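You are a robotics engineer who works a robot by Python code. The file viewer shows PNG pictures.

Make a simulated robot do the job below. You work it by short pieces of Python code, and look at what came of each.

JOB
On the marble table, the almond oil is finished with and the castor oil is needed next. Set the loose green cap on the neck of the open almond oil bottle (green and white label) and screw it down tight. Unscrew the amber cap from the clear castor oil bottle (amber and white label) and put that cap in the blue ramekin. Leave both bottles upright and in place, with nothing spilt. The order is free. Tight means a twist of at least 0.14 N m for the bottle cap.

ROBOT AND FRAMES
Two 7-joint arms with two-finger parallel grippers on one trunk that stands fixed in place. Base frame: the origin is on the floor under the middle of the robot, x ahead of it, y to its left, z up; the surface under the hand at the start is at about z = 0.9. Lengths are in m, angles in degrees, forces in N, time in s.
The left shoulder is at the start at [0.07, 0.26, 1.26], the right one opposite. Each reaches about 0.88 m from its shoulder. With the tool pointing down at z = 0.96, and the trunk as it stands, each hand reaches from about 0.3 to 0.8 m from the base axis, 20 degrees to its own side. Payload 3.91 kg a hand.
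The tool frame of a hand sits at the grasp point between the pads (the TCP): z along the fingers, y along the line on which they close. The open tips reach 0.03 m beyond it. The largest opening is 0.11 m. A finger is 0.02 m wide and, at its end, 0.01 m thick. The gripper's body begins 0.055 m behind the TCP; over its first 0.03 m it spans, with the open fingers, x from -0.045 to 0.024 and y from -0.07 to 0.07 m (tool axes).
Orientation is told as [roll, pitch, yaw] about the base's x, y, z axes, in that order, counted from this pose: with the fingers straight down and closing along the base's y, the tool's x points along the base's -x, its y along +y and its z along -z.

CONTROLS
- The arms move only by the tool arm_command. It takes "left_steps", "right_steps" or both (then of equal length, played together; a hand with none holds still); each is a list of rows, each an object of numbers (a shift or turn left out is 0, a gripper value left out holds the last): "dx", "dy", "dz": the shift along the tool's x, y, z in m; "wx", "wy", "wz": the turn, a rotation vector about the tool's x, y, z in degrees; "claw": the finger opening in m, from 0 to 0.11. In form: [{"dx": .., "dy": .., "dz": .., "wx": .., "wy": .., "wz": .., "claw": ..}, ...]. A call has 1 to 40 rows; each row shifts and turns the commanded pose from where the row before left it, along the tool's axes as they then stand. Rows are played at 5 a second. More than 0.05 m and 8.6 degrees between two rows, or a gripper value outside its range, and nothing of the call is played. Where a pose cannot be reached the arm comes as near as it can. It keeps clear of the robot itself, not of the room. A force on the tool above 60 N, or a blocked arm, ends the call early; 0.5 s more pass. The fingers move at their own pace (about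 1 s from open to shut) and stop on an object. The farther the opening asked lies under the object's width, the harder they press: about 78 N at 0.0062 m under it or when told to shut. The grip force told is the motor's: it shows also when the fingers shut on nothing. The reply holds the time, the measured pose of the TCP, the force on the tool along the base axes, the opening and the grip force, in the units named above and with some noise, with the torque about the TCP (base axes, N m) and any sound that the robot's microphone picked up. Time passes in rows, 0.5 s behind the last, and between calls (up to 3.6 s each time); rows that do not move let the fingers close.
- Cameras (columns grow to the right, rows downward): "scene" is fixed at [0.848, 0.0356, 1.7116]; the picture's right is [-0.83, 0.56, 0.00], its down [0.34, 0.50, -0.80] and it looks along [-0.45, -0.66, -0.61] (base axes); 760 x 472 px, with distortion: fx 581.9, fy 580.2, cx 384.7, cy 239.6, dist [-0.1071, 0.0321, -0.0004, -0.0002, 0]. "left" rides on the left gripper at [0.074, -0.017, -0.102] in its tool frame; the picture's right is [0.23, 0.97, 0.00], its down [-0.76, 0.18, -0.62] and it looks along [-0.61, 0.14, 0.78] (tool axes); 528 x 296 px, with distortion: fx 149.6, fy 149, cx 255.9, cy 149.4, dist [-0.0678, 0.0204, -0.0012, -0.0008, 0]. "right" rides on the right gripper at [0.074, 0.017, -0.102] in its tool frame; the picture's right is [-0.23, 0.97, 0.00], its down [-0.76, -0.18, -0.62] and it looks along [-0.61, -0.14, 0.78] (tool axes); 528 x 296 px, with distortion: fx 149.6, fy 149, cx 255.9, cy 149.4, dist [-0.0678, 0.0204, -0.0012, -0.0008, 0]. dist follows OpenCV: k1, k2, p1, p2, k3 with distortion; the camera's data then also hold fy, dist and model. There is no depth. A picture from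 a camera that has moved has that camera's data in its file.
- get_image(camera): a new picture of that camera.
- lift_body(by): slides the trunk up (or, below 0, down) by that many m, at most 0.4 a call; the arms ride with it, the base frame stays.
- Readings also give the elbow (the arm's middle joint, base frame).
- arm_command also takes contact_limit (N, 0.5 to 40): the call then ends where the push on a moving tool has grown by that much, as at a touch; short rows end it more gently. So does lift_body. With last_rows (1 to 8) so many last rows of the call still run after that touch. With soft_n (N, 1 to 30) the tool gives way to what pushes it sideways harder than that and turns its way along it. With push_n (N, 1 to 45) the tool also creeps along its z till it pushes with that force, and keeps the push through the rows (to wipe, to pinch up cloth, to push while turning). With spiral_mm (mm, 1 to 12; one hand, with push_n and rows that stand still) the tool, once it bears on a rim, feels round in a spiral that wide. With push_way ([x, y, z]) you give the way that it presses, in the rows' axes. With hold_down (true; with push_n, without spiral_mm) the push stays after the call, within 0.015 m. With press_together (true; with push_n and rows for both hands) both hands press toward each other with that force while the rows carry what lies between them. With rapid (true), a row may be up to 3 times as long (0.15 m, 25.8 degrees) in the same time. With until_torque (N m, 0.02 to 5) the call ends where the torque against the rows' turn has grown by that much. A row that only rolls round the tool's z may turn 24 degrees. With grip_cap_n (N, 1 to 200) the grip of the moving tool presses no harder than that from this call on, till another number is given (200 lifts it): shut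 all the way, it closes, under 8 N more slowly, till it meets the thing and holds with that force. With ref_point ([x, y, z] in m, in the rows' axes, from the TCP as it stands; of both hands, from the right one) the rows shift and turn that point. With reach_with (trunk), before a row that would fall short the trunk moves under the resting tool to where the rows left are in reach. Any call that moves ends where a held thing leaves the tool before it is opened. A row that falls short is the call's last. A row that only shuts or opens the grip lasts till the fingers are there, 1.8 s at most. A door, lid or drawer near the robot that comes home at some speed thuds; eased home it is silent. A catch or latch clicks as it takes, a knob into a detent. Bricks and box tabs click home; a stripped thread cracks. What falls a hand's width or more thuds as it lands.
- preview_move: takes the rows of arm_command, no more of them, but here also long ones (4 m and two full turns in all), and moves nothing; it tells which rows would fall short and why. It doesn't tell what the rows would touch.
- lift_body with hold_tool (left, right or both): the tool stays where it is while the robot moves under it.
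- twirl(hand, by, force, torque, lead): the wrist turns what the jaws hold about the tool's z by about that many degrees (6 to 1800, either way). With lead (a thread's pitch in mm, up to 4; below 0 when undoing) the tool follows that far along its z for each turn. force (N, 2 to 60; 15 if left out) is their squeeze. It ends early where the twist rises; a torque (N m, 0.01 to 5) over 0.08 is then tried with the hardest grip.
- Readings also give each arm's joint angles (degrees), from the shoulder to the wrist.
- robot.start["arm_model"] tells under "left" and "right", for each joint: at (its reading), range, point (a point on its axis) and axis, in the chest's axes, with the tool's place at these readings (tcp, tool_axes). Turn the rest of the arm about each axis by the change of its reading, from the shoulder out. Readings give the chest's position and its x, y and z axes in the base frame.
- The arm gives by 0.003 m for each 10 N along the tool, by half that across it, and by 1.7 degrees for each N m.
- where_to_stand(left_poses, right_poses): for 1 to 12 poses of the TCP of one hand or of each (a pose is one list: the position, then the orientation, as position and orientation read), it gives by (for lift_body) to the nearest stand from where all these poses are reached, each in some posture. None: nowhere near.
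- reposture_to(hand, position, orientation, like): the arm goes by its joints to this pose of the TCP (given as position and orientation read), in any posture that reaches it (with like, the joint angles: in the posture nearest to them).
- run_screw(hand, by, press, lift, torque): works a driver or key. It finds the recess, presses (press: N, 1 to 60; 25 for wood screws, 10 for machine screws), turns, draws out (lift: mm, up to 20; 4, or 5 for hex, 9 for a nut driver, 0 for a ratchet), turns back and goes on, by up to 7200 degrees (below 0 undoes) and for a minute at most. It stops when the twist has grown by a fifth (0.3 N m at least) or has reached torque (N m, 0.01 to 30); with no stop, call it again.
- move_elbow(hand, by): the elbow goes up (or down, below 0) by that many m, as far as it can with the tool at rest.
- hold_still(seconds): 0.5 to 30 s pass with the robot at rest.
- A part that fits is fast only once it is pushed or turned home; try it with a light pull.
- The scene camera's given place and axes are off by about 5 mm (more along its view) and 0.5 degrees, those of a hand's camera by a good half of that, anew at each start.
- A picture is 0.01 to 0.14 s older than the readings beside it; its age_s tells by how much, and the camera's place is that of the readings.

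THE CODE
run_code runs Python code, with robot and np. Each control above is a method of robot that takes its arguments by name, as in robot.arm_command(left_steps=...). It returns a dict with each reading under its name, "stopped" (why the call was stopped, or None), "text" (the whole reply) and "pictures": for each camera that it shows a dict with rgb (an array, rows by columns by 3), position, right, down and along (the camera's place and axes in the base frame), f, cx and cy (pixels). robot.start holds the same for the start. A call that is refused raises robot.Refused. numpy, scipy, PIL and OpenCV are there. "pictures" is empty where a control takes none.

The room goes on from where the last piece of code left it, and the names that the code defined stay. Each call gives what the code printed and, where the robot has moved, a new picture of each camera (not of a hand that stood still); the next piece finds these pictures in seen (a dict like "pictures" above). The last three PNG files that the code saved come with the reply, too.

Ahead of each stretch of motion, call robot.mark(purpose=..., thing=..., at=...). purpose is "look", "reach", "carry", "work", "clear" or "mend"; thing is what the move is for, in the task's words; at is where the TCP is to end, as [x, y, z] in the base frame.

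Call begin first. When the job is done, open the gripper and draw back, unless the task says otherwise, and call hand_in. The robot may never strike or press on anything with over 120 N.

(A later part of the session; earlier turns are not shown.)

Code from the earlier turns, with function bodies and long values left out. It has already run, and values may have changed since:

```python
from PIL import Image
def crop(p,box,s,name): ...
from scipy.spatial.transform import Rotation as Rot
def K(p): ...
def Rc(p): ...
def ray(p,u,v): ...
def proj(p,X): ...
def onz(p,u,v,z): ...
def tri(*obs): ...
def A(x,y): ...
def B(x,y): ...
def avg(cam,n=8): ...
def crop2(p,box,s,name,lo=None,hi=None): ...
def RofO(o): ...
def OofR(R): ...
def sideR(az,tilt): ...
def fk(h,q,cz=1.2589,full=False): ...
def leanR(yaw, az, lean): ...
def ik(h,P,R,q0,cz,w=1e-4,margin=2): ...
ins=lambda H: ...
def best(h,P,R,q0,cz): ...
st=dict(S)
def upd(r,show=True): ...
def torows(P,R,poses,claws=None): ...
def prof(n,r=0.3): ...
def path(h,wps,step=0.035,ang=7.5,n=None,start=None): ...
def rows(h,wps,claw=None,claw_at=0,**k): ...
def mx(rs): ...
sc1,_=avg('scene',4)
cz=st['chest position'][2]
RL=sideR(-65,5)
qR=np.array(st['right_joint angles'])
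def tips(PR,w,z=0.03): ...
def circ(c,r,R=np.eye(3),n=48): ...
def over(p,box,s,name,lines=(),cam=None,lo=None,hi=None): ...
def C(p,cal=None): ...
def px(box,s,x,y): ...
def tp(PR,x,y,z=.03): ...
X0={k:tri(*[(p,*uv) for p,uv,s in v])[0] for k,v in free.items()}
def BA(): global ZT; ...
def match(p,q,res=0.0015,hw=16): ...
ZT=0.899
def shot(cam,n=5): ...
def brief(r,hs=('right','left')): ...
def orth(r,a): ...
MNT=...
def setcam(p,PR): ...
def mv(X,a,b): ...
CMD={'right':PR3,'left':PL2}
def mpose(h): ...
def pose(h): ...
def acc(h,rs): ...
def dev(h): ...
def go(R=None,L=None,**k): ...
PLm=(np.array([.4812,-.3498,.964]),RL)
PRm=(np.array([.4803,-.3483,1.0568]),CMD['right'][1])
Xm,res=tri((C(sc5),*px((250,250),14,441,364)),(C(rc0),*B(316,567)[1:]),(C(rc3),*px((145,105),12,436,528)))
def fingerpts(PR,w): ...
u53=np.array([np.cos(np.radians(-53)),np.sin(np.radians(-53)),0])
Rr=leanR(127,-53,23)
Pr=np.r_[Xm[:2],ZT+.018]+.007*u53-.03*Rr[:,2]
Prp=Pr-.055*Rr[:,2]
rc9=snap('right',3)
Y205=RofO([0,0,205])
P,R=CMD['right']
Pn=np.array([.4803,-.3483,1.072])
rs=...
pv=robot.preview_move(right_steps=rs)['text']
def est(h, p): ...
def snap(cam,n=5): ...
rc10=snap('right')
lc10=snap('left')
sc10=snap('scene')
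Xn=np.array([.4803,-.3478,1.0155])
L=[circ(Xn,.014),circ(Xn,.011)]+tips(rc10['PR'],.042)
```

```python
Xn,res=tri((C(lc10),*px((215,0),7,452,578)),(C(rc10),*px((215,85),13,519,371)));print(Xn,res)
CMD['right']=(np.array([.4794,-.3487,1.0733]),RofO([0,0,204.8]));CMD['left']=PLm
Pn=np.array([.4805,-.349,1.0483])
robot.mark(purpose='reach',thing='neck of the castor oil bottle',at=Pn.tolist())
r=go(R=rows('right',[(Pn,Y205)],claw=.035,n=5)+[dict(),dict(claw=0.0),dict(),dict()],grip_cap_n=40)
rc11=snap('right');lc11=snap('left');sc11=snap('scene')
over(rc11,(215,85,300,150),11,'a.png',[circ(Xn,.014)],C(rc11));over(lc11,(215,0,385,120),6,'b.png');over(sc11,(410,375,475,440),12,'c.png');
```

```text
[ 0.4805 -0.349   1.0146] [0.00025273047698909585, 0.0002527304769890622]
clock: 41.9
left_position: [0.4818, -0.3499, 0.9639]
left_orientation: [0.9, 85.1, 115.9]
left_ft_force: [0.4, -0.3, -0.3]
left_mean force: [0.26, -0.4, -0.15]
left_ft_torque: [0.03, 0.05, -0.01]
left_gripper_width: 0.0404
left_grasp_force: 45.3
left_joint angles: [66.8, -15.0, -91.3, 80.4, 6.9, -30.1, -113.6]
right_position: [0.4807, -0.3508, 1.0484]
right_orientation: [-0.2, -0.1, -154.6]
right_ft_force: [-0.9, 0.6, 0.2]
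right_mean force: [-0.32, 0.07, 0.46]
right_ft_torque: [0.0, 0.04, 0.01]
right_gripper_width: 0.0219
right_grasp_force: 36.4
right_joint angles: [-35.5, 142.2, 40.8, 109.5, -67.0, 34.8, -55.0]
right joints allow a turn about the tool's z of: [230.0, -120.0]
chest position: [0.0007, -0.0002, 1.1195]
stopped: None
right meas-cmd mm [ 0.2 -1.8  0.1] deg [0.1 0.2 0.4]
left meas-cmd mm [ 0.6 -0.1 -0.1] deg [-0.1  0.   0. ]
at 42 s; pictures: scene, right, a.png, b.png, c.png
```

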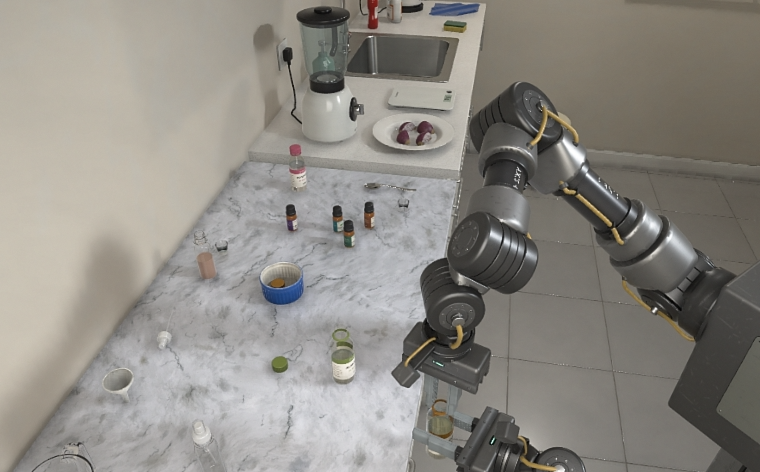

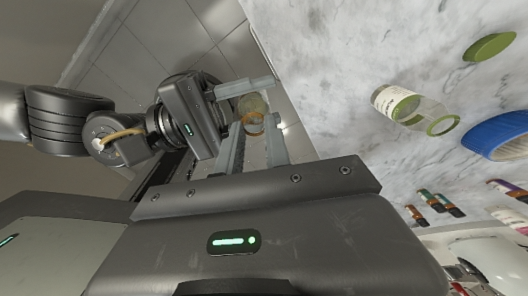

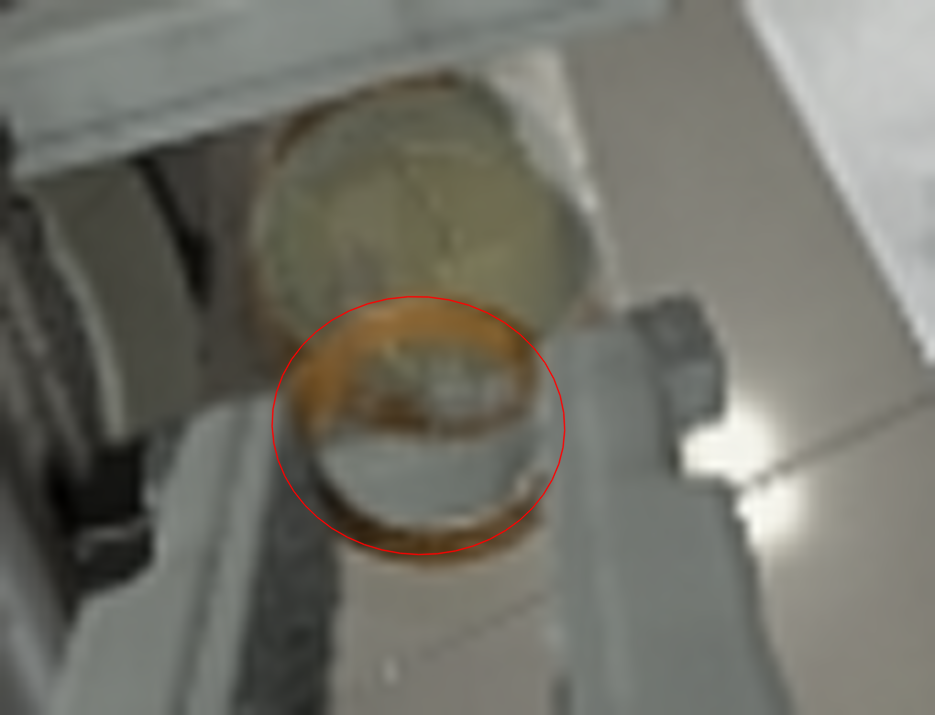

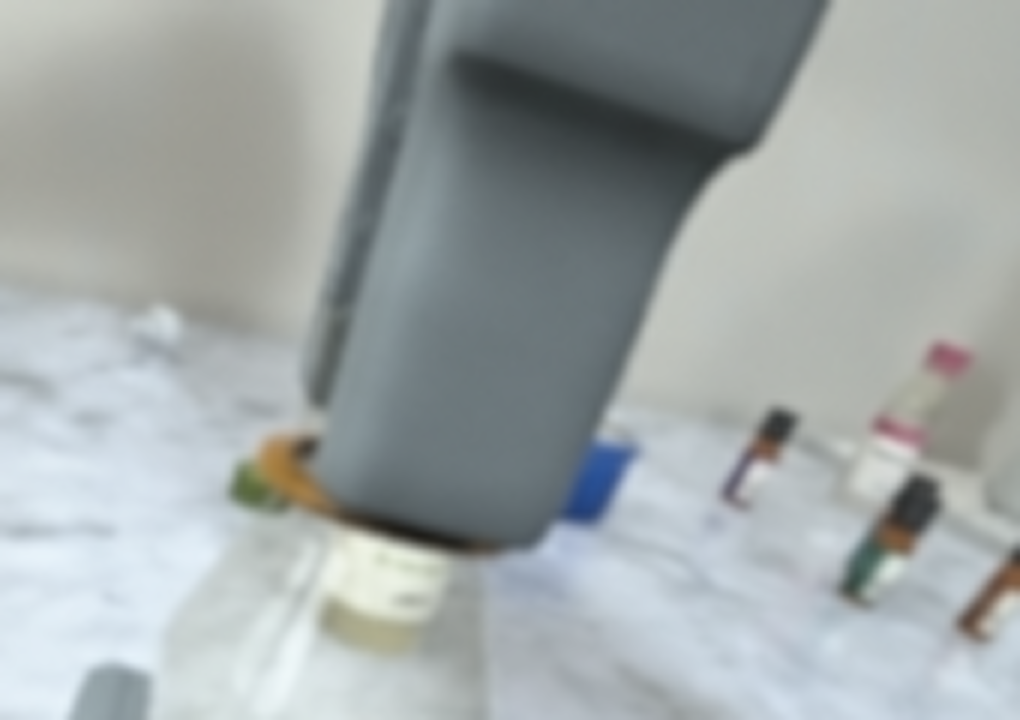

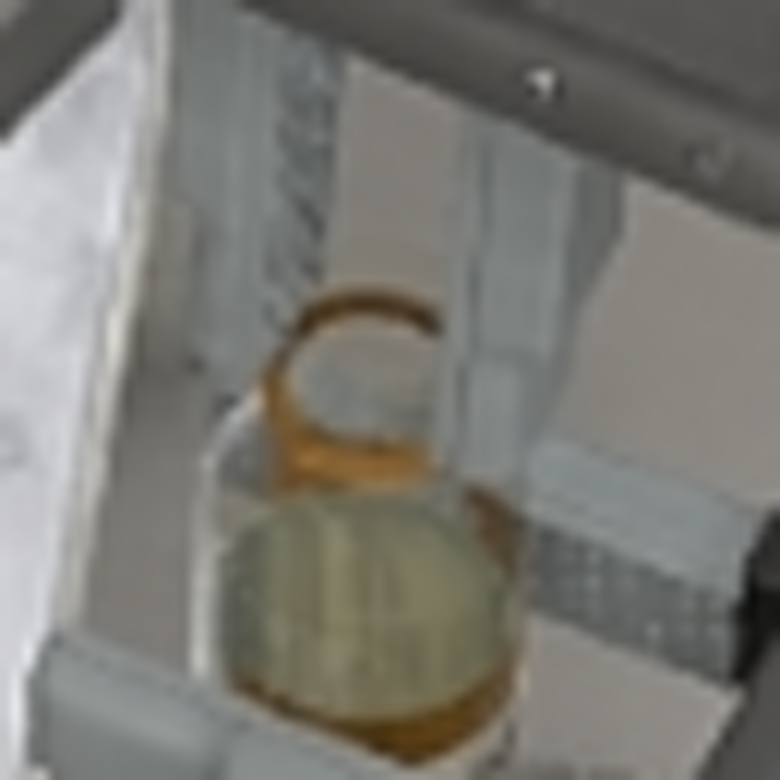

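```python
robot.mark(purpose='clear',thing='castor oil bottle: left hand lets go',at=PLm[0].tolist())
r=go(L=[dict(claw=.075),dict()])
rc12=snap('right',3);over(rc12,(215,75,300,150),8,'a.png')
Pp=np.array([.3965,-.7208,1.0455])
rs=rows('right',[([0.497,-0.395,1.063],Y205),([0.490,-0.44,1.066],Y205),([0.432,-0.565,1.066],Y205),([0.398,-0.71,1.06],Y205),(Pp,Y205)],step=.022);print(mx(rs))
pv=robot.preview_move(right_steps=rs)['text'];print(pv)
if pv.startswith('every') and abs(st['right_gripper_width']-.0219)<.001:
    robot.mark(purpose='carry',thing='open castor oil bottle, back to its place',at=[.3965,-.7208,1.0405])
    r=go(R=rs)
    rc13=snap('right');lc13=snap('left');sc13=snap('scene')
    L=[circ([.3964,-.7213,ZT],.0195),circ([.3964,-.7213,1.006],.014)]
    Image.fromarray(np.hstack([over(p,(335,235,380,315),11,None,L,C(p)) for p in(sc1,sc13)])).save('b.png')
    over(lc13,(300,0,400,110),9,'c.png',L,C(lc13));over(rc13,(215,75,300,150),10,'a.png')
```

```text
clock: 43.0
left_position: [0.4819, -0.3494, 0.9645]
left_orientation: [0.9, 85.1, 115.9]
left_ft_force: [0.0, -0.1, -0.2]
left_mean force: [0.06, 0.14, -0.53]
left_ft_torque: [-0.01, -0.02, -0.03]
left_gripper_width: 0.0753
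left_grasp_force: 0.1
left_joint angles: [66.9, -14.9, -91.2, 80.6, 6.8, -30.2, -113.5]
right_position: [0.4804, -0.3507, 1.0481]
right_orientation: [-0.1, 0.0, -154.6]
right_ft_force: [-0.2, 0.0, 0.1]
right_mean force: [-0.34, 0.1, 0.69]
right_ft_torque: [0.01, 0.04, 0.0]
right_gripper_width: 0.0219
right_grasp_force: 36.3
right_joint angles: [-35.5, 142.1, 40.9, 109.6, -67.0, 34.7, -54.8]
left joints allow a turn about the tool's z of: [100.0, -60.0]
chest position: [0.0007, -0.0002, 1.1195]
stopped: None
right meas-cmd mm [-0.1 -1.7 -0.2] deg [0.1 0.  0.4]
left meas-cmd mm [0.7 0.4 0.5] deg [-0.1  0.   0. ]
(26, np.float64(0.02115787892202722), np.float64(3.031558078184887e-15))
every row is in reach
clock: 48.6
left_position: [0.4812, -0.3495, 0.964]
left_orientation: [0.9, 85.1, 115.9]
left_ft_force: [0.6, -0.1, 0.6]
left_ft_torque: [0.0, 0.02, 0.01]
left_gripper_width: 0.0753
left_grasp_force: 0.2
left_joint angles: [66.7, -14.9, -91.3, 80.6, 7.0, -30.2, -113.7]
right_position: [0.3979, -0.7212, 1.0468]
right_orientation: [-0.1, 0.0, -154.6]
right_ft_force: [0.2, 0.1, -1.5]
right_ft_torque: [0.02, 0.0, 0.0]
right_gripper_width: 0.0219
right_grasp_force: 36.7
right_joint angles: [-25.7, 130.7, -9.8, 66.7, -66.1, 49.1, -121.5]
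right joints allow a turn about the tool's z of: [300.0, -100.0]
chest position: [0.0005, -0.0003, 1.1201]
stopped: None
right meas-cmd mm [ 1.4 -0.4  1.3] deg [0.1 0.  0.4]
left meas-cmd mm [0.  0.3 0. ] deg [-0.1  0.   0. ]
at 49 s; pictures: scene, right, left, b.png, c.png, a.png
```

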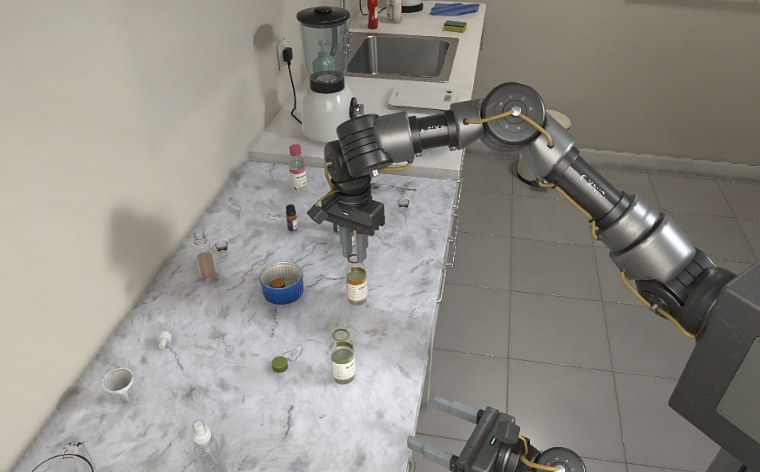

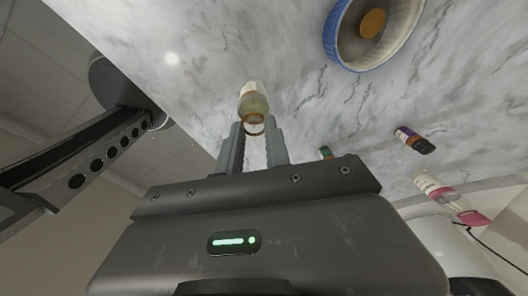

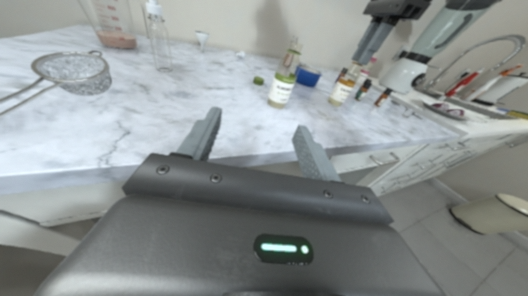

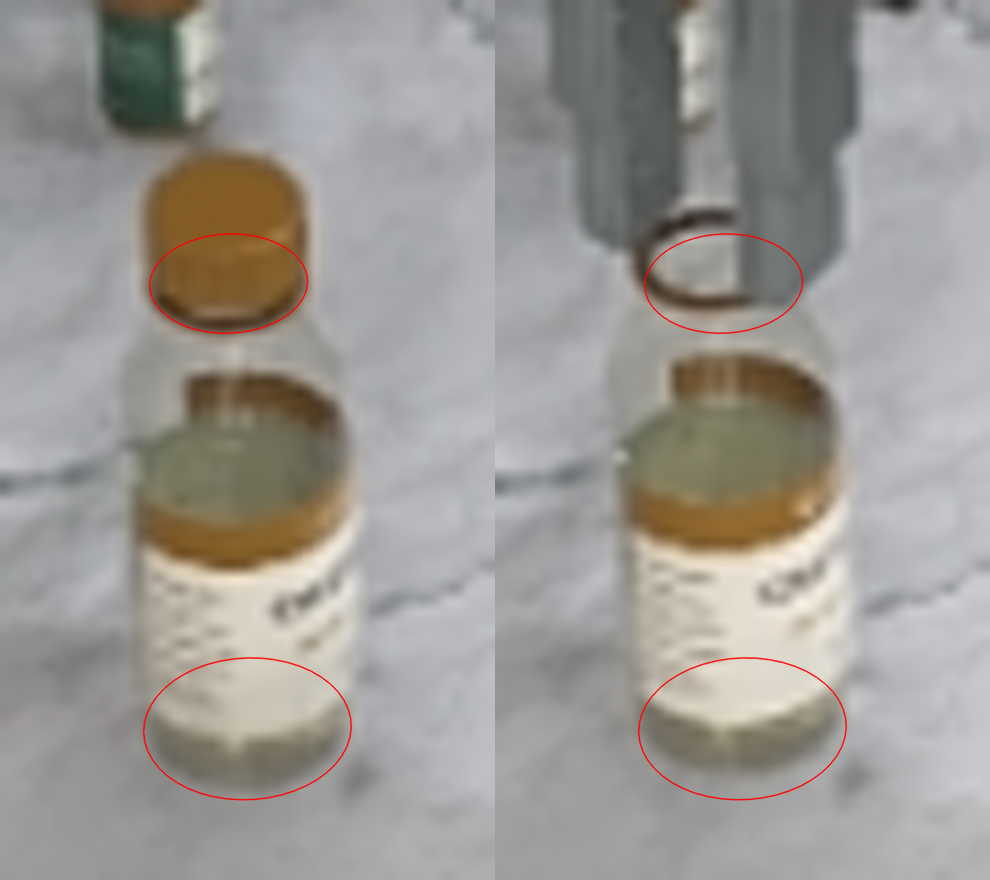

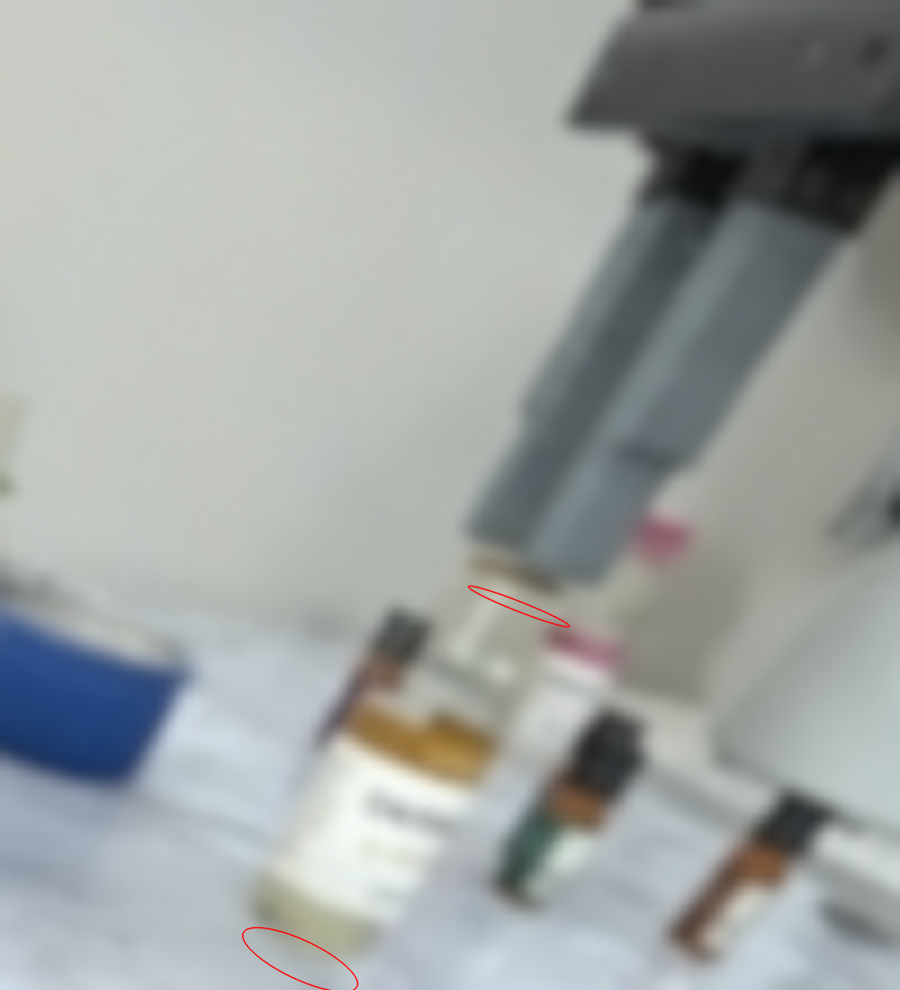

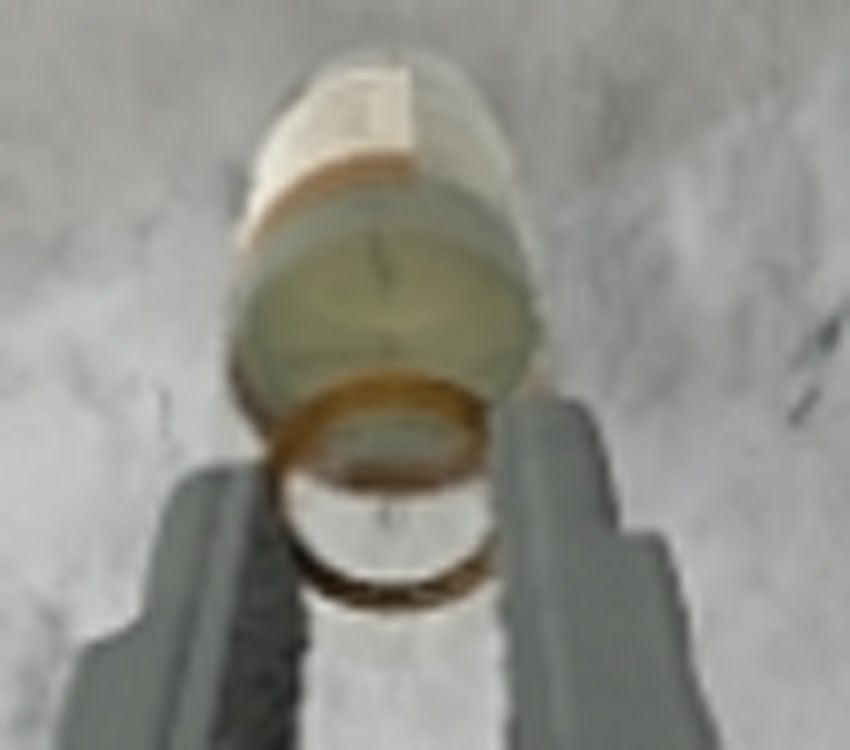

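```python
r=go(R=[dict(dz=.0015)]*3+[dict(dz=.001)]*3+[dict(),dict()],contact_limit=3)
```

```text
clock: 50.3
left_position: [0.4801, -0.3497, 0.9634]
left_orientation: [1.2, 85.1, 116.0]
left_ft_force: [0.4, -0.6, -0.1]
left_ft_torque: [-0.03, 0.0, -0.01]
left_gripper_width: 0.0753
left_grasp_force: 0.1
left_joint angles: [66.7, -14.9, -91.4, 80.6, 7.0, -30.2, -113.7]
right_position: [0.3967, -0.7212, 1.0407]
right_orientation: [0.0, 0.1, -154.6]
right_ft_force: [-0.3, -0.1, 1.2]
right_ft_torque: [0.07, -0.01, -0.02]
right_gripper_width: 0.0218
right_grasp_force: 36.3
right_joint angles: [-25.5, 130.2, -9.6, 67.5, -65.8, 48.0, -120.9]
right joints allow a turn about the tool's z of: [300.0, -100.0]
chest position: [0.0005, 0.0001, 1.1201]
stopped in row 6 (right hand): the force on the tool changed by as much as was asked; the commanded pose now lies on the row's line, as far along as the tool got
stopped: stopped in row 6 (right hand): the force on the tool changed by as much as was asked; the commanded pose now lies on the row's line, as far along as the tool got
right meas-cmd mm [0. 0. 0.] deg [0. 0. 0.]
left meas-cmd mm [-1.1  0.1 -0.6] deg [-0.1  0.1 -0.2]
at 50 s; pictures: scene, right
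```

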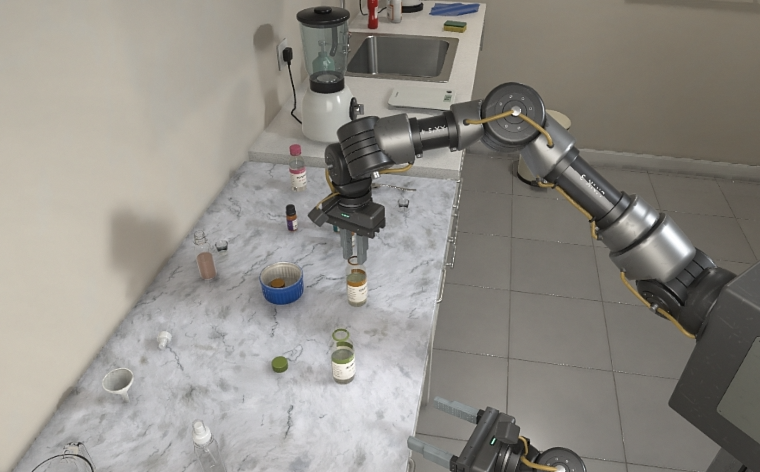

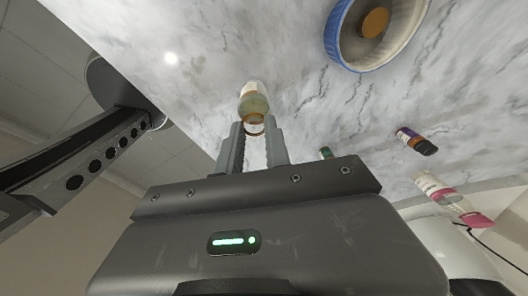

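```python
robot.mark(purpose='clear',thing='castor oil bottle',at=[.3967,-.7212,1.066])
r=go(R=[dict(claw=.042)])
P,R=CMD['right'];Pa=np.array([.5236,-.5668,1.061])
rs=rows('right',[(P+[0,0,.022],R),([.41,-.705,1.072],Y205),([.512,-.581,1.072],Y205),(Pa,Y205)],step=.03);print(mx(rs))
pv=robot.preview_move(right_steps=rs)['text'];print(pv)
if pv.startswith('every'):
    robot.mark(purpose='reach',thing='neck of the almond oil bottle',at=Pa.tolist())
    r=go(R=rs)
    rc14=snap('right');lc14=snap('left');sc14=snap('scene');print(rc14['PR'][0])
    Xr=X0['ring'];L=[circ(Xr,.014)]+tips(rc14['PR'],.042)
    over(rc14,(215,80,300,150),12,'a.png',L,C(rc14));over(lc14,(255,10,330,110),10,'b.png',L,C(lc14));over(sc14,(310,300,375,390),11,'c.png',L,C(sc14))
```

```text
clock: 51.0
left_position: [0.4801, -0.35, 0.9634]
left_orientation: [1.0, 85.2, 115.8]
left_ft_force: [0.2, -0.1, -0.7]
left_mean force: [-0.05, 0.28, -0.07]
left_ft_torque: [0.01, -0.02, 0.0]
left_gripper_width: 0.0753
left_grasp_force: 0.1
left_joint angles: [66.7, -14.9, -91.3, 80.6, 7.0, -30.2, -113.7]
right_position: [0.3963, -0.7214, 1.0408]
right_orientation: [0.0, 0.1, -154.6]
right_ft_force: [-0.3, 0.0, 0.2]
right_mean force: [-0.11, 0.16, 0.6]
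right_ft_torque: [0.0, -0.06, 0.0]
right_gripper_width: 0.0415
right_grasp_force: 0.0
right_joint angles: [-25.3, 130.2, -9.6, 67.6, -65.8, 48.0, -120.9]
right joints allow a turn about the tool's z of: [300.0, -100.0]
chest position: [0.0005, -0.0002, 1.1201]
stopped: None
right meas-cmd mm [-0.4 -0.2  0.1] deg [0. 0. 0.]
left meas-cmd mm [-1.1 -0.2 -0.6] deg [-0.2 -0.  -0.2]
(11, np.float64(0.0282862749145175), np.float64(0.3679908753044292))
every row is in reach
clock: 53.5
left_position: [0.4801, -0.3501, 0.9633]
left_orientation: [1.0, 85.2, 115.8]
left_ft_force: [-0.2, -0.4, -0.2]
left_ft_torque: [0.04, -0.03, -0.03]
left_gripper_width: 0.0753
left_grasp_force: 0.0
left_joint angles: [66.7, -14.9, -91.3, 80.6, 7.0, -30.2, -113.6]
right_position: [0.524, -0.5679, 1.0596]
right_orientation: [0.0, -0.2, -155.1]
right_ft_force: [0.5, 0.4, 0.8]
right_ft_torque: [-0.02, 0.02, 0.03]
right_gripper_width: 0.0415
right_grasp_force: 0.1
right_joint angles: [-37.0, 142.9, 10.9, 73.0, -63.8, 49.1, -96.4]
right joints allow a turn about the tool's z of: [280.0, -80.0]
chest position: [0.0006, -0.0003, 1.1201]
stopped: None
right meas-cmd mm [ 0.4 -1.1 -1.4] deg [-0.1  0.2 -0.1]
left meas-cmd mm [-1.1 -0.3 -0.7] deg [-0.2 -0.  -0.2]
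[ 0.5239 -0.568   1.0596]
at 54 s; pictures: scene, right, a.png, b.png, c.png
```

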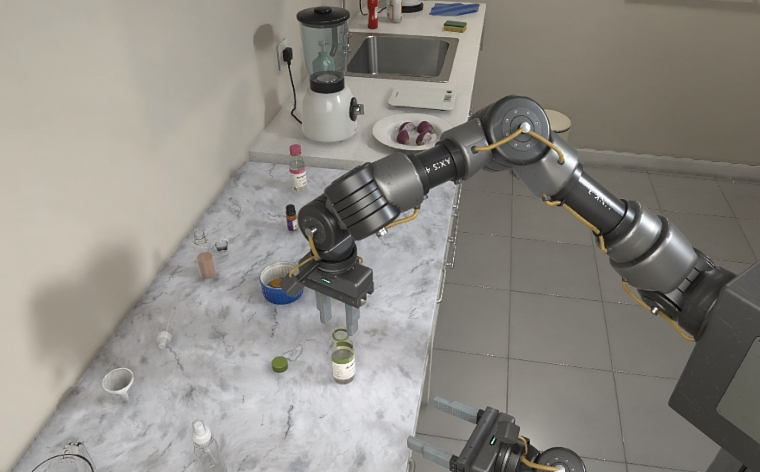

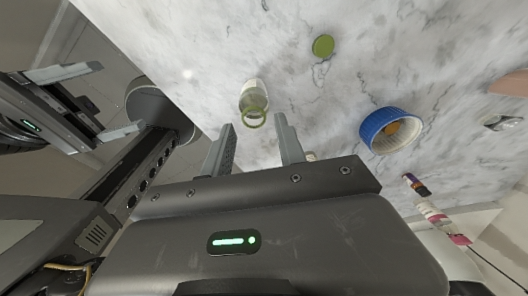

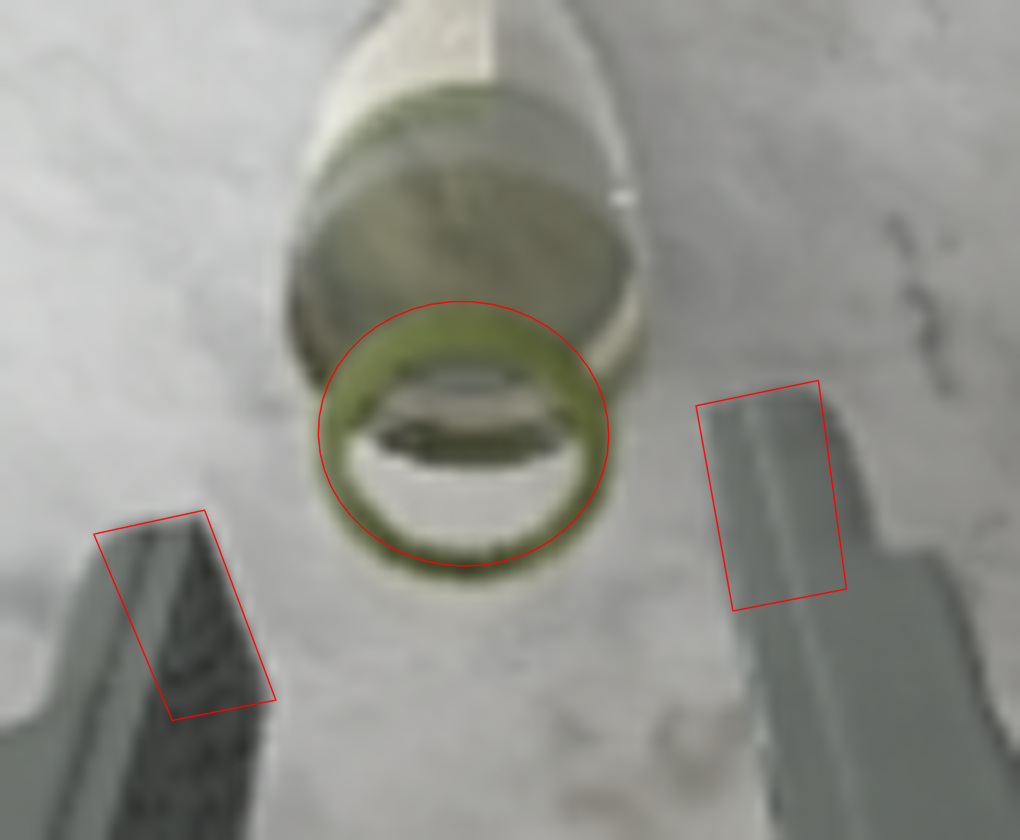

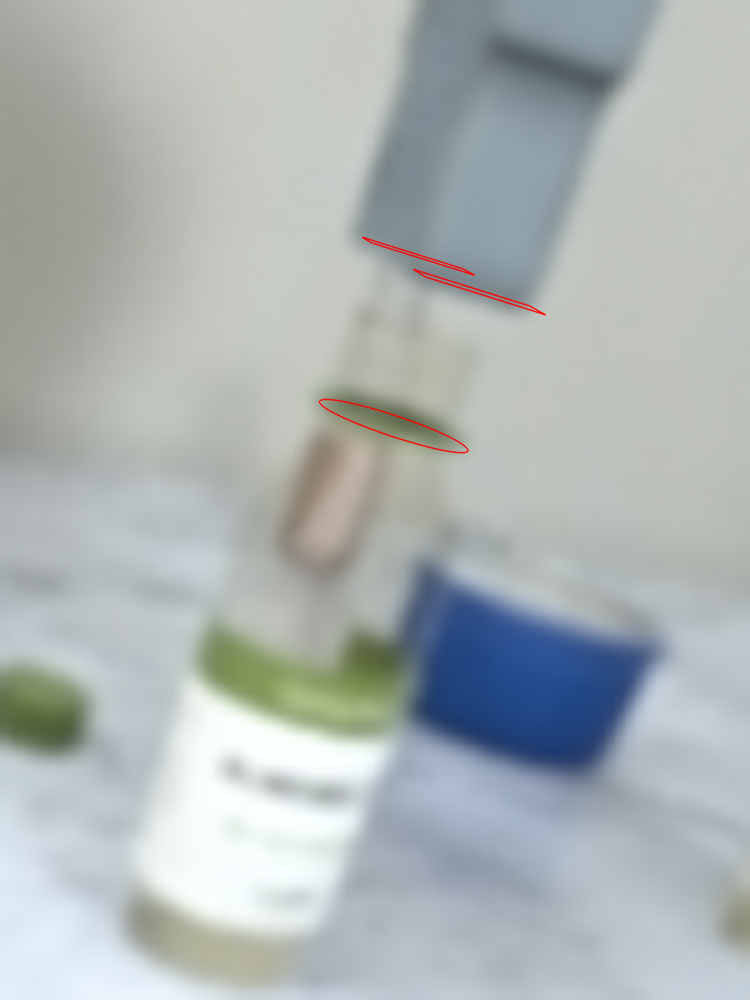

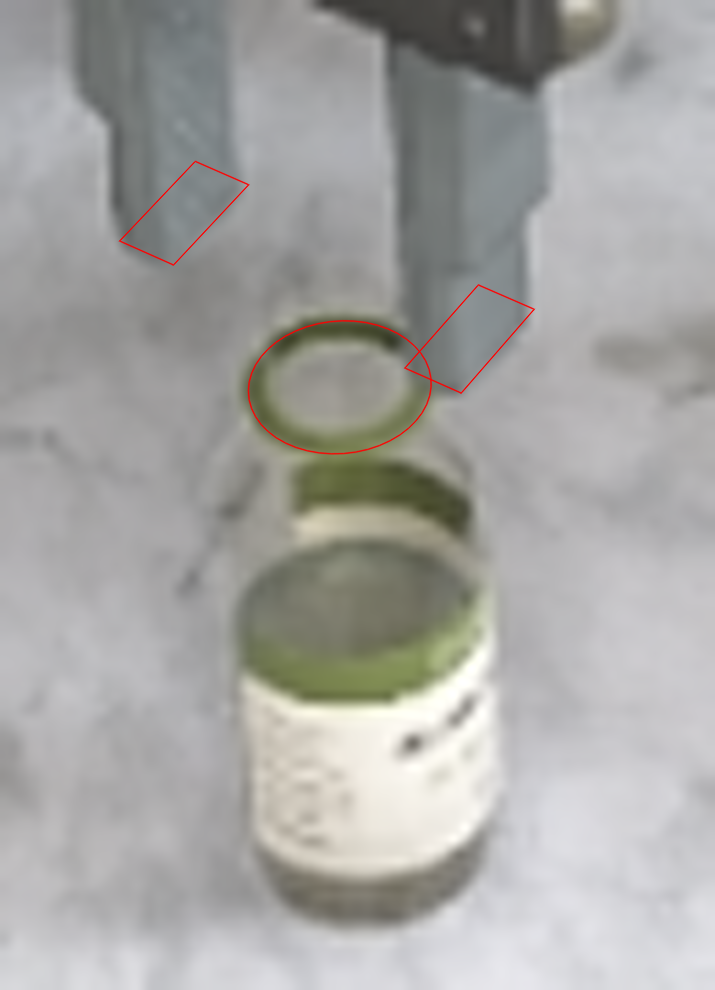

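```python
Xr,res=tri((C(rc14),*px((215,80),12,465,447)),(C(lc14),*px((255,10),10,388,421)),(C(sc14),*px((310,300),11,338,386)));print(Xr,res)
CMD['right']=rc14['PR']
Pa=np.r_[onz(C(rc14),*px((215,80),12,465,447),1.007)[:2],1.0405];print(Pa)
robot.mark(purpose='reach',thing='neck of the almond oil bottle',at=Pa.tolist())
r=go(R=rows('right',[(Pa,Y205)],claw=.035,n=5)+[dict(),dict(claw=0.0),dict(),dict()],grip_cap_n=40)
rc15=snap('right');lc15=snap('left');sc15=snap('scene');PICKA=rc15['PR']
Image.fromarray(np.hstack([over(p,(225,75,285,150),10,None) for p in(rc13,rc15)])).save('a.png');over(lc15,(255,10,330,110),8,'b.png');
```

```text
[ 0.5238 -0.5667  1.0067] [0.0008395858162366504, 0.0007701046137527189, 0.00020711491598024426]
[ 0.5231 -0.567   1.0405]
clock: 56.3
left_position: [0.48, -0.3499, 0.9634]
left_orientation: [1.0, 85.2, 115.8]
left_ft_force: [0.5, -0.1, -0.1]
left_mean force: [-0.12, 0.16, -0.21]
left_ft_torque: [0.01, 0.01, -0.02]
left_gripper_width: 0.0753
left_grasp_force: 0.0
left_joint angles: [66.7, -14.9, -91.4, 80.5, 7.0, -30.2, -113.7]
right_position: [0.5253, -0.5674, 1.0414]
right_orientation: [-0.1, -0.2, -155.1]
right_ft_force: [0.0, -0.5, 0.5]
right_mean force: [-0.12, 0.06, 0.15]
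right_ft_torque: [0.01, 0.0, 0.0]
right_gripper_width: 0.0218
right_grasp_force: 37.4
right_joint angles: [-38.5, 140.7, 13.4, 74.0, -64.3, 46.0, -96.0]
right joints allow a turn about the tool's z of: [270.0, -80.0]
chest position: [0.0004, 0.0006, 1.1206]
stopped: None
right meas-cmd mm [ 2.2 -0.4  0.9] deg [ 0.   0.2 -0.1]
left meas-cmd mm [-1.2 -0.1 -0.6] deg [-0.2 -0.  -0.2]
at 56 s; pictures: scene, right, a.png, b.png
```

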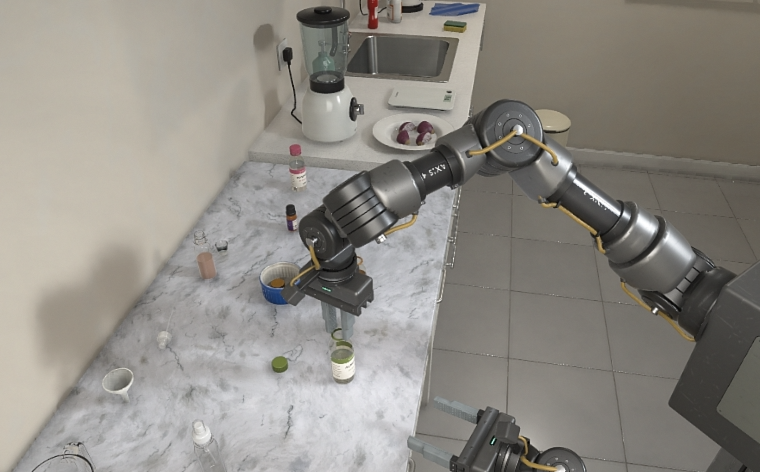

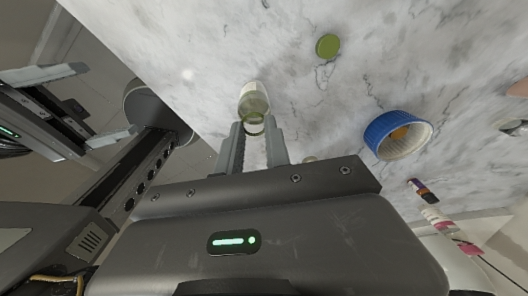

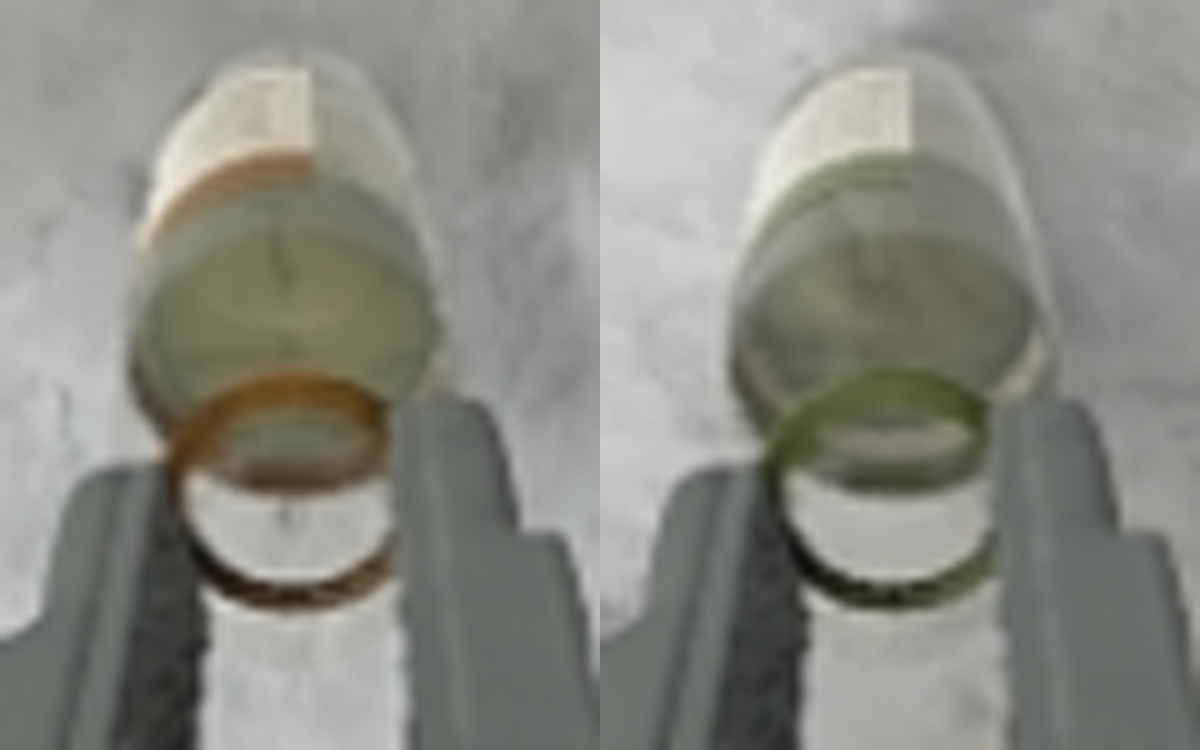

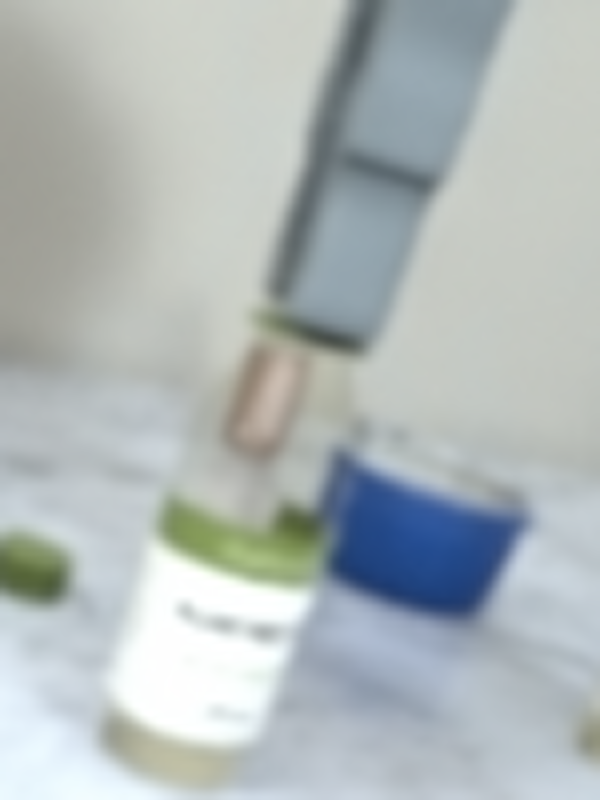

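```python
CMD['right']=PICKA;print(PICKA[0])
Pn=np.array([.4797,-.3505,1.0485])
rs=rows('right',[([.525,-.56,1.058],Y205),([.517,-.44,1.063],Y205),([.499,-.392,1.057],Y205),(Pn,Y205)],step=.021);print(mx(rs))
pv=robot.preview_move(right_steps=rs)['text'];print(pv)
if pv.startswith('every'):
    robot.mark(purpose='carry',thing='open almond oil bottle, to the left hand',at=Pn.tolist())
    r=go(R=rs)
    rc16=snap('right');lc16=snap('left');print(rc16['PR'][0],lc16['PR'][0])
    Image.fromarray(np.hstack([over(p,(225,55,285,150),9,None) for p in(rc12,rc16)])).save('a.png')
    Image.fromarray(np.vstack([over(p,(205,40,345,170),5,None) for p in(lc11,lc16)])).save('b.png')
```

```text
[ 0.5243 -0.5681  1.0417]
(16, np.float64(0.020233177689597676), np.float64(0.17881696238219438))
every row is in reach
clock: 59.9
left_position: [0.4802, -0.3499, 0.9634]
left_orientation: [1.0, 84.9, 115.9]
left_ft_force: [1.1, 0.5, -0.3]
left_ft_torque: [0.02, -0.02, -0.01]
left_gripper_width: 0.0753
left_grasp_force: 0.0
left_joint angles: [66.8, -14.9, -91.3, 80.6, 6.9, -30.3, -113.6]
right_position: [0.4793, -0.3501, 1.0475]
right_orientation: [0.3, 0.1, -155.0]
right_ft_force: [-0.2, 0.6, -1.9]
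right_ft_torque: [-0.02, -0.01, -0.03]
right_gripper_width: 0.0218
right_grasp_force: 36.8
right_joint angles: [-35.5, 142.2, 41.0, 110.1, -66.8, 34.1, -53.8]
right joints allow a turn about the tool's z of: [220.0, -120.0]
chest position: [0.0, 0.0013, 1.1194]
stopped: None
right meas-cmd mm [-0.4  0.4 -1. ] deg [-0.2 -0.2 -0. ]
left meas-cmd mm [-1.  -0.1 -0.6] deg [ 0.1  0.1 -0.1]
[ 0.4793 -0.3497  1.0473] [ 0.4806 -0.3495  0.9623]
at 60 s; pictures: scene, right, a.png, b.png
```

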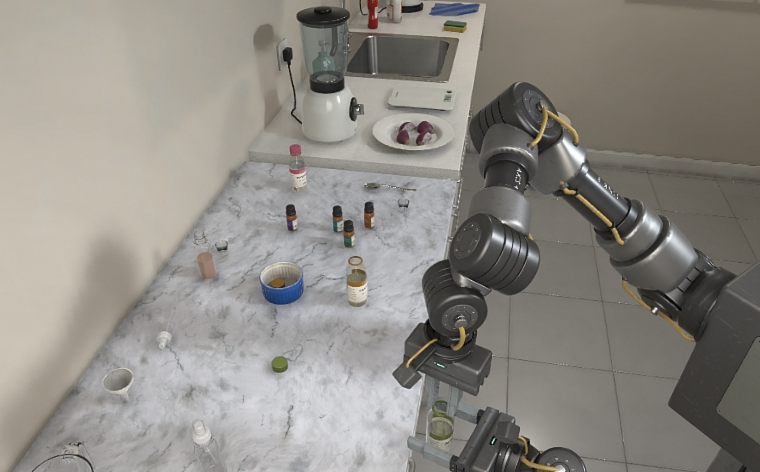

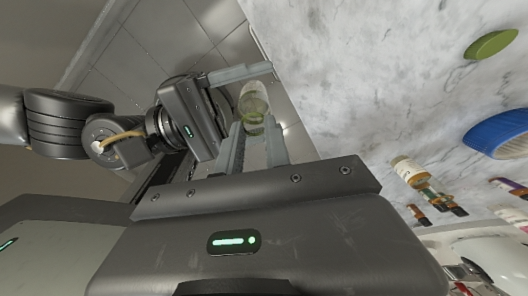

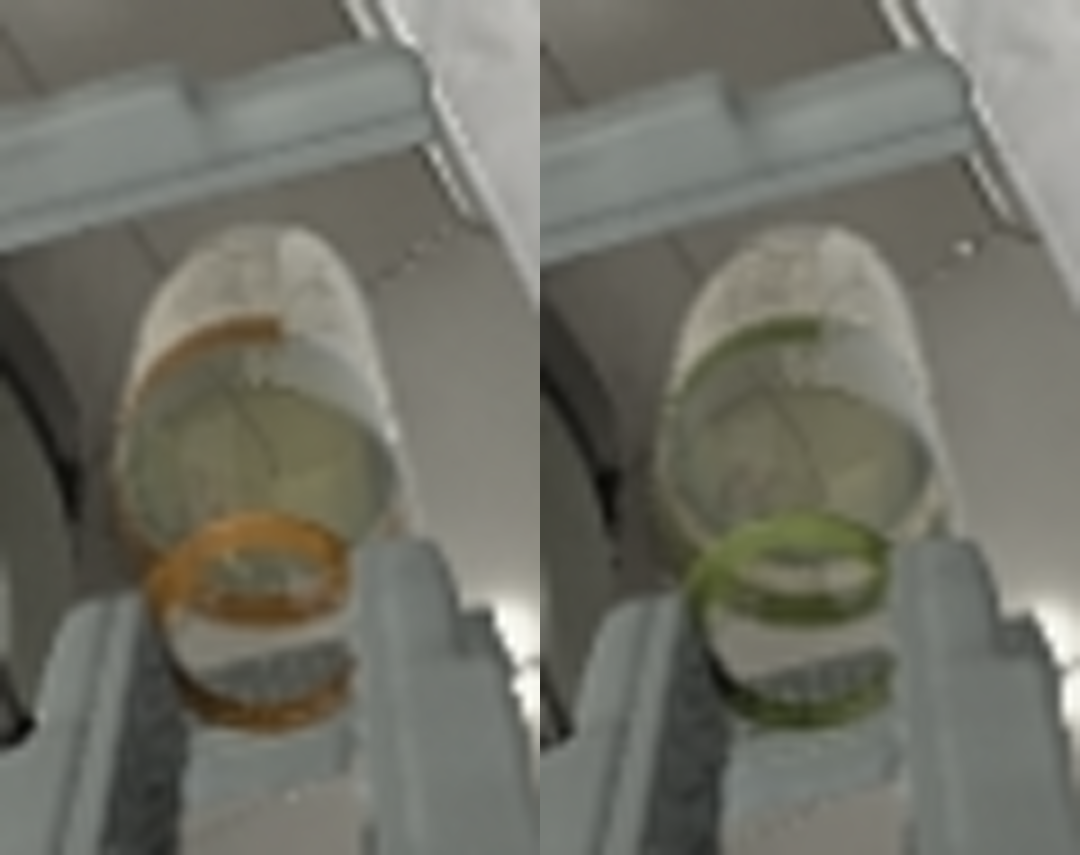

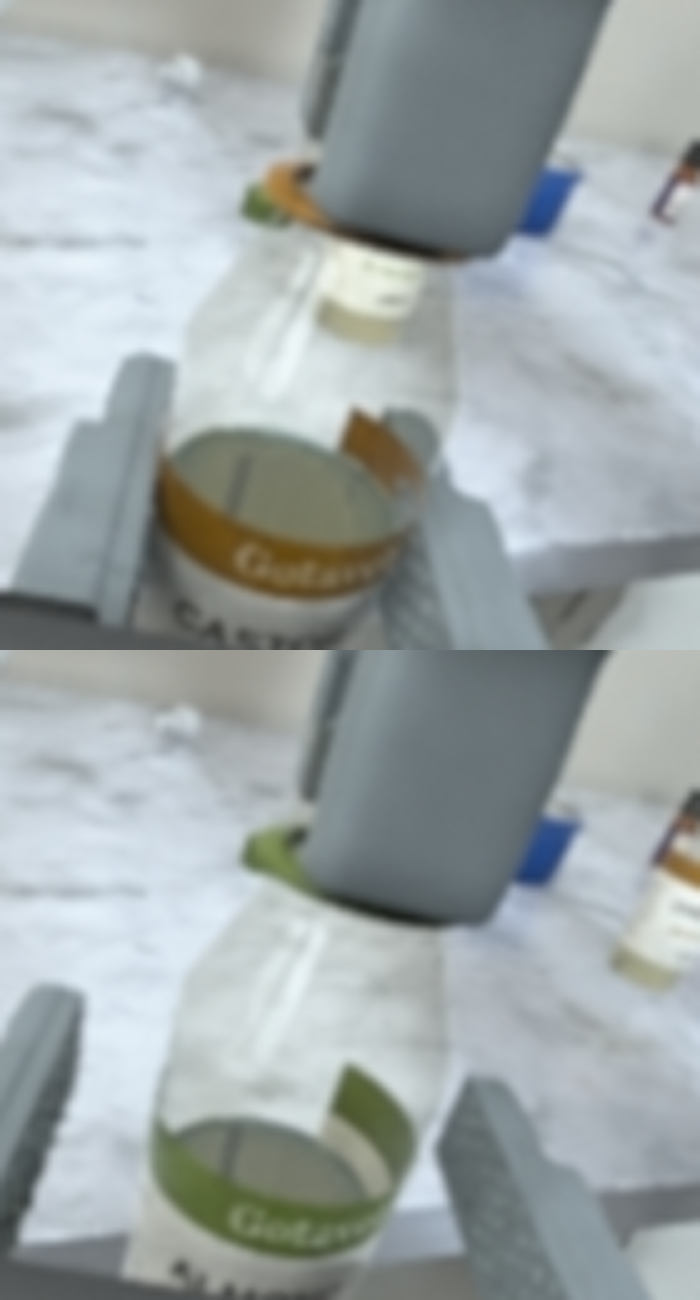

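```python
CMD['left']=(np.array([.4803,-.3498,.9632]),RL)
robot.mark(purpose='reach',thing='almond oil bottle body, to hold it',at=[.481,-.3495,.963])
r=go(L=[dict(dy=-.0008,claw=.055),dict(claw=0.0),dict(),dict()],grip_cap_n=45)
def greenblob(p,X,rad=22):
    u,v=proj(C(p),X)[0];a=p['f32'];g=a[...,1]-a[...,2]
    yy,xx=np.mgrid[:a.shape[0],:a.shape[1]];m=(np.hypot(xx-u,yy-v)<rad)
    w=m&(g>0.45*g[m].max());return xx[w].mean(),yy[w].mean()
sc16=snap('scene')
obs=[(C(p),*greenblob(p,X0['gcap'],rad)) for p,rad in((rc14,22),(rc15,22),(sc16,15),(lc14,8))]
Xg,res=tri(*obs);print(Xg,res)
for o in obs:print(onz(*o,.9055))
L=[circ([*Xg[:2],z],.0142) for z in(.899,.912)]
over(rc15,(305,25,350,70),16,'a.png',L,C(rc15));over(sc16,(262,346,298,382),20,'b.png',L,C(sc16))
u36=np.array([np.cos(np.radians(-36)),np.sin(np.radians(-36)),0])
P,R=CMD['right']
for l in(0,2,4,6,8):
    Rg=leanR(144,-36,l);Pg=np.r_[Xg[:2],.9068]-.024*Rg[:,2]
    rs=rows('right',[(P+[0,0,.024],R),([.492,-.385,1.08],RofO([0,0,198])),([.575,-.59,1.02],leanR(155,-36,l+3)),(Pg-.03*Rg[:,2],leanR(144,-36,l+1)),(Pg,Rg)],step=.033)
    print(l,best('right',Pg,Rg,np.r_[qR[:6],0],cz),robot.preview_move(right_steps=rs)['text'])
```

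```text
clock: 62.5
left_position: [0.4809, -0.3505, 0.9648]
left_orientation: [1.1, 85.0, 115.9]
left_ft_force: [0.3, -0.6, 0.2]
left_mean force: [-0.27, 0.07, 0.13]
left_ft_torque: [0.04, 0.04, -0.03]
left_gripper_width: 0.0403
left_grasp_force: 45.8
left_joint angles: [66.9, -14.9, -91.2, 80.5, 6.7, -30.1, -113.5]
right_position: [0.4791, -0.3505, 1.0479]
right_orientation: [0.4, 0.1, -155.0]
right_ft_force: [0.1, 0.4, -1.3]
right_mean force: [0.12, 0.09, -0.3]
right_ft_torque: [0.02, -0.03, -0.01]
right_gripper_width: 0.0218
right_grasp_force: 36.8
right_joint angles: [-35.4, 142.1, 41.0, 110.1, -66.9, 34.2, -53.8]
left joints allow a turn about the tool's z of: [100.0, -60.0]
chest position: [0.0001, 0.0011, 1.1194]
stopped: None
right meas-cmd mm [-0.6  0.  -0.6] deg [-0.3 -0.3 -0. ]
left meas-cmd mm [-0.1 -1.   1.6] deg [-0.   0.1 -0.2]
[ 0.6083 -0.652   0.9059] [0.0014408674126636658, 0.0002648807549832192, 0.0003427010135907926, 0.0014797686941142294]
[ 0.6071 -0.6529  0.9055]
[ 0.6081 -0.6522  0.9055]
[ 0.6084 -0.6519  0.9055]
[ 0.6101 -0.6526  0.9055]
0 None every row is in reach
2 (0.5, array([-65., 146.,  -6.,  45., -17.,  63., -13.])) every row is in reach
4 (2, array([-64., 145.,  -2.,  47., -24.,  58., -19.])) every row is in reach
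6 (2, array([-63., 143.,   4.,  49., -33.,  53., -26.])) every row is in reach
8 (4, array([-61., 142.,   6.,  52., -35.,  48., -27.])) every row is in reach
at 62 s; pictures: scene, left, a.png, b.png
```

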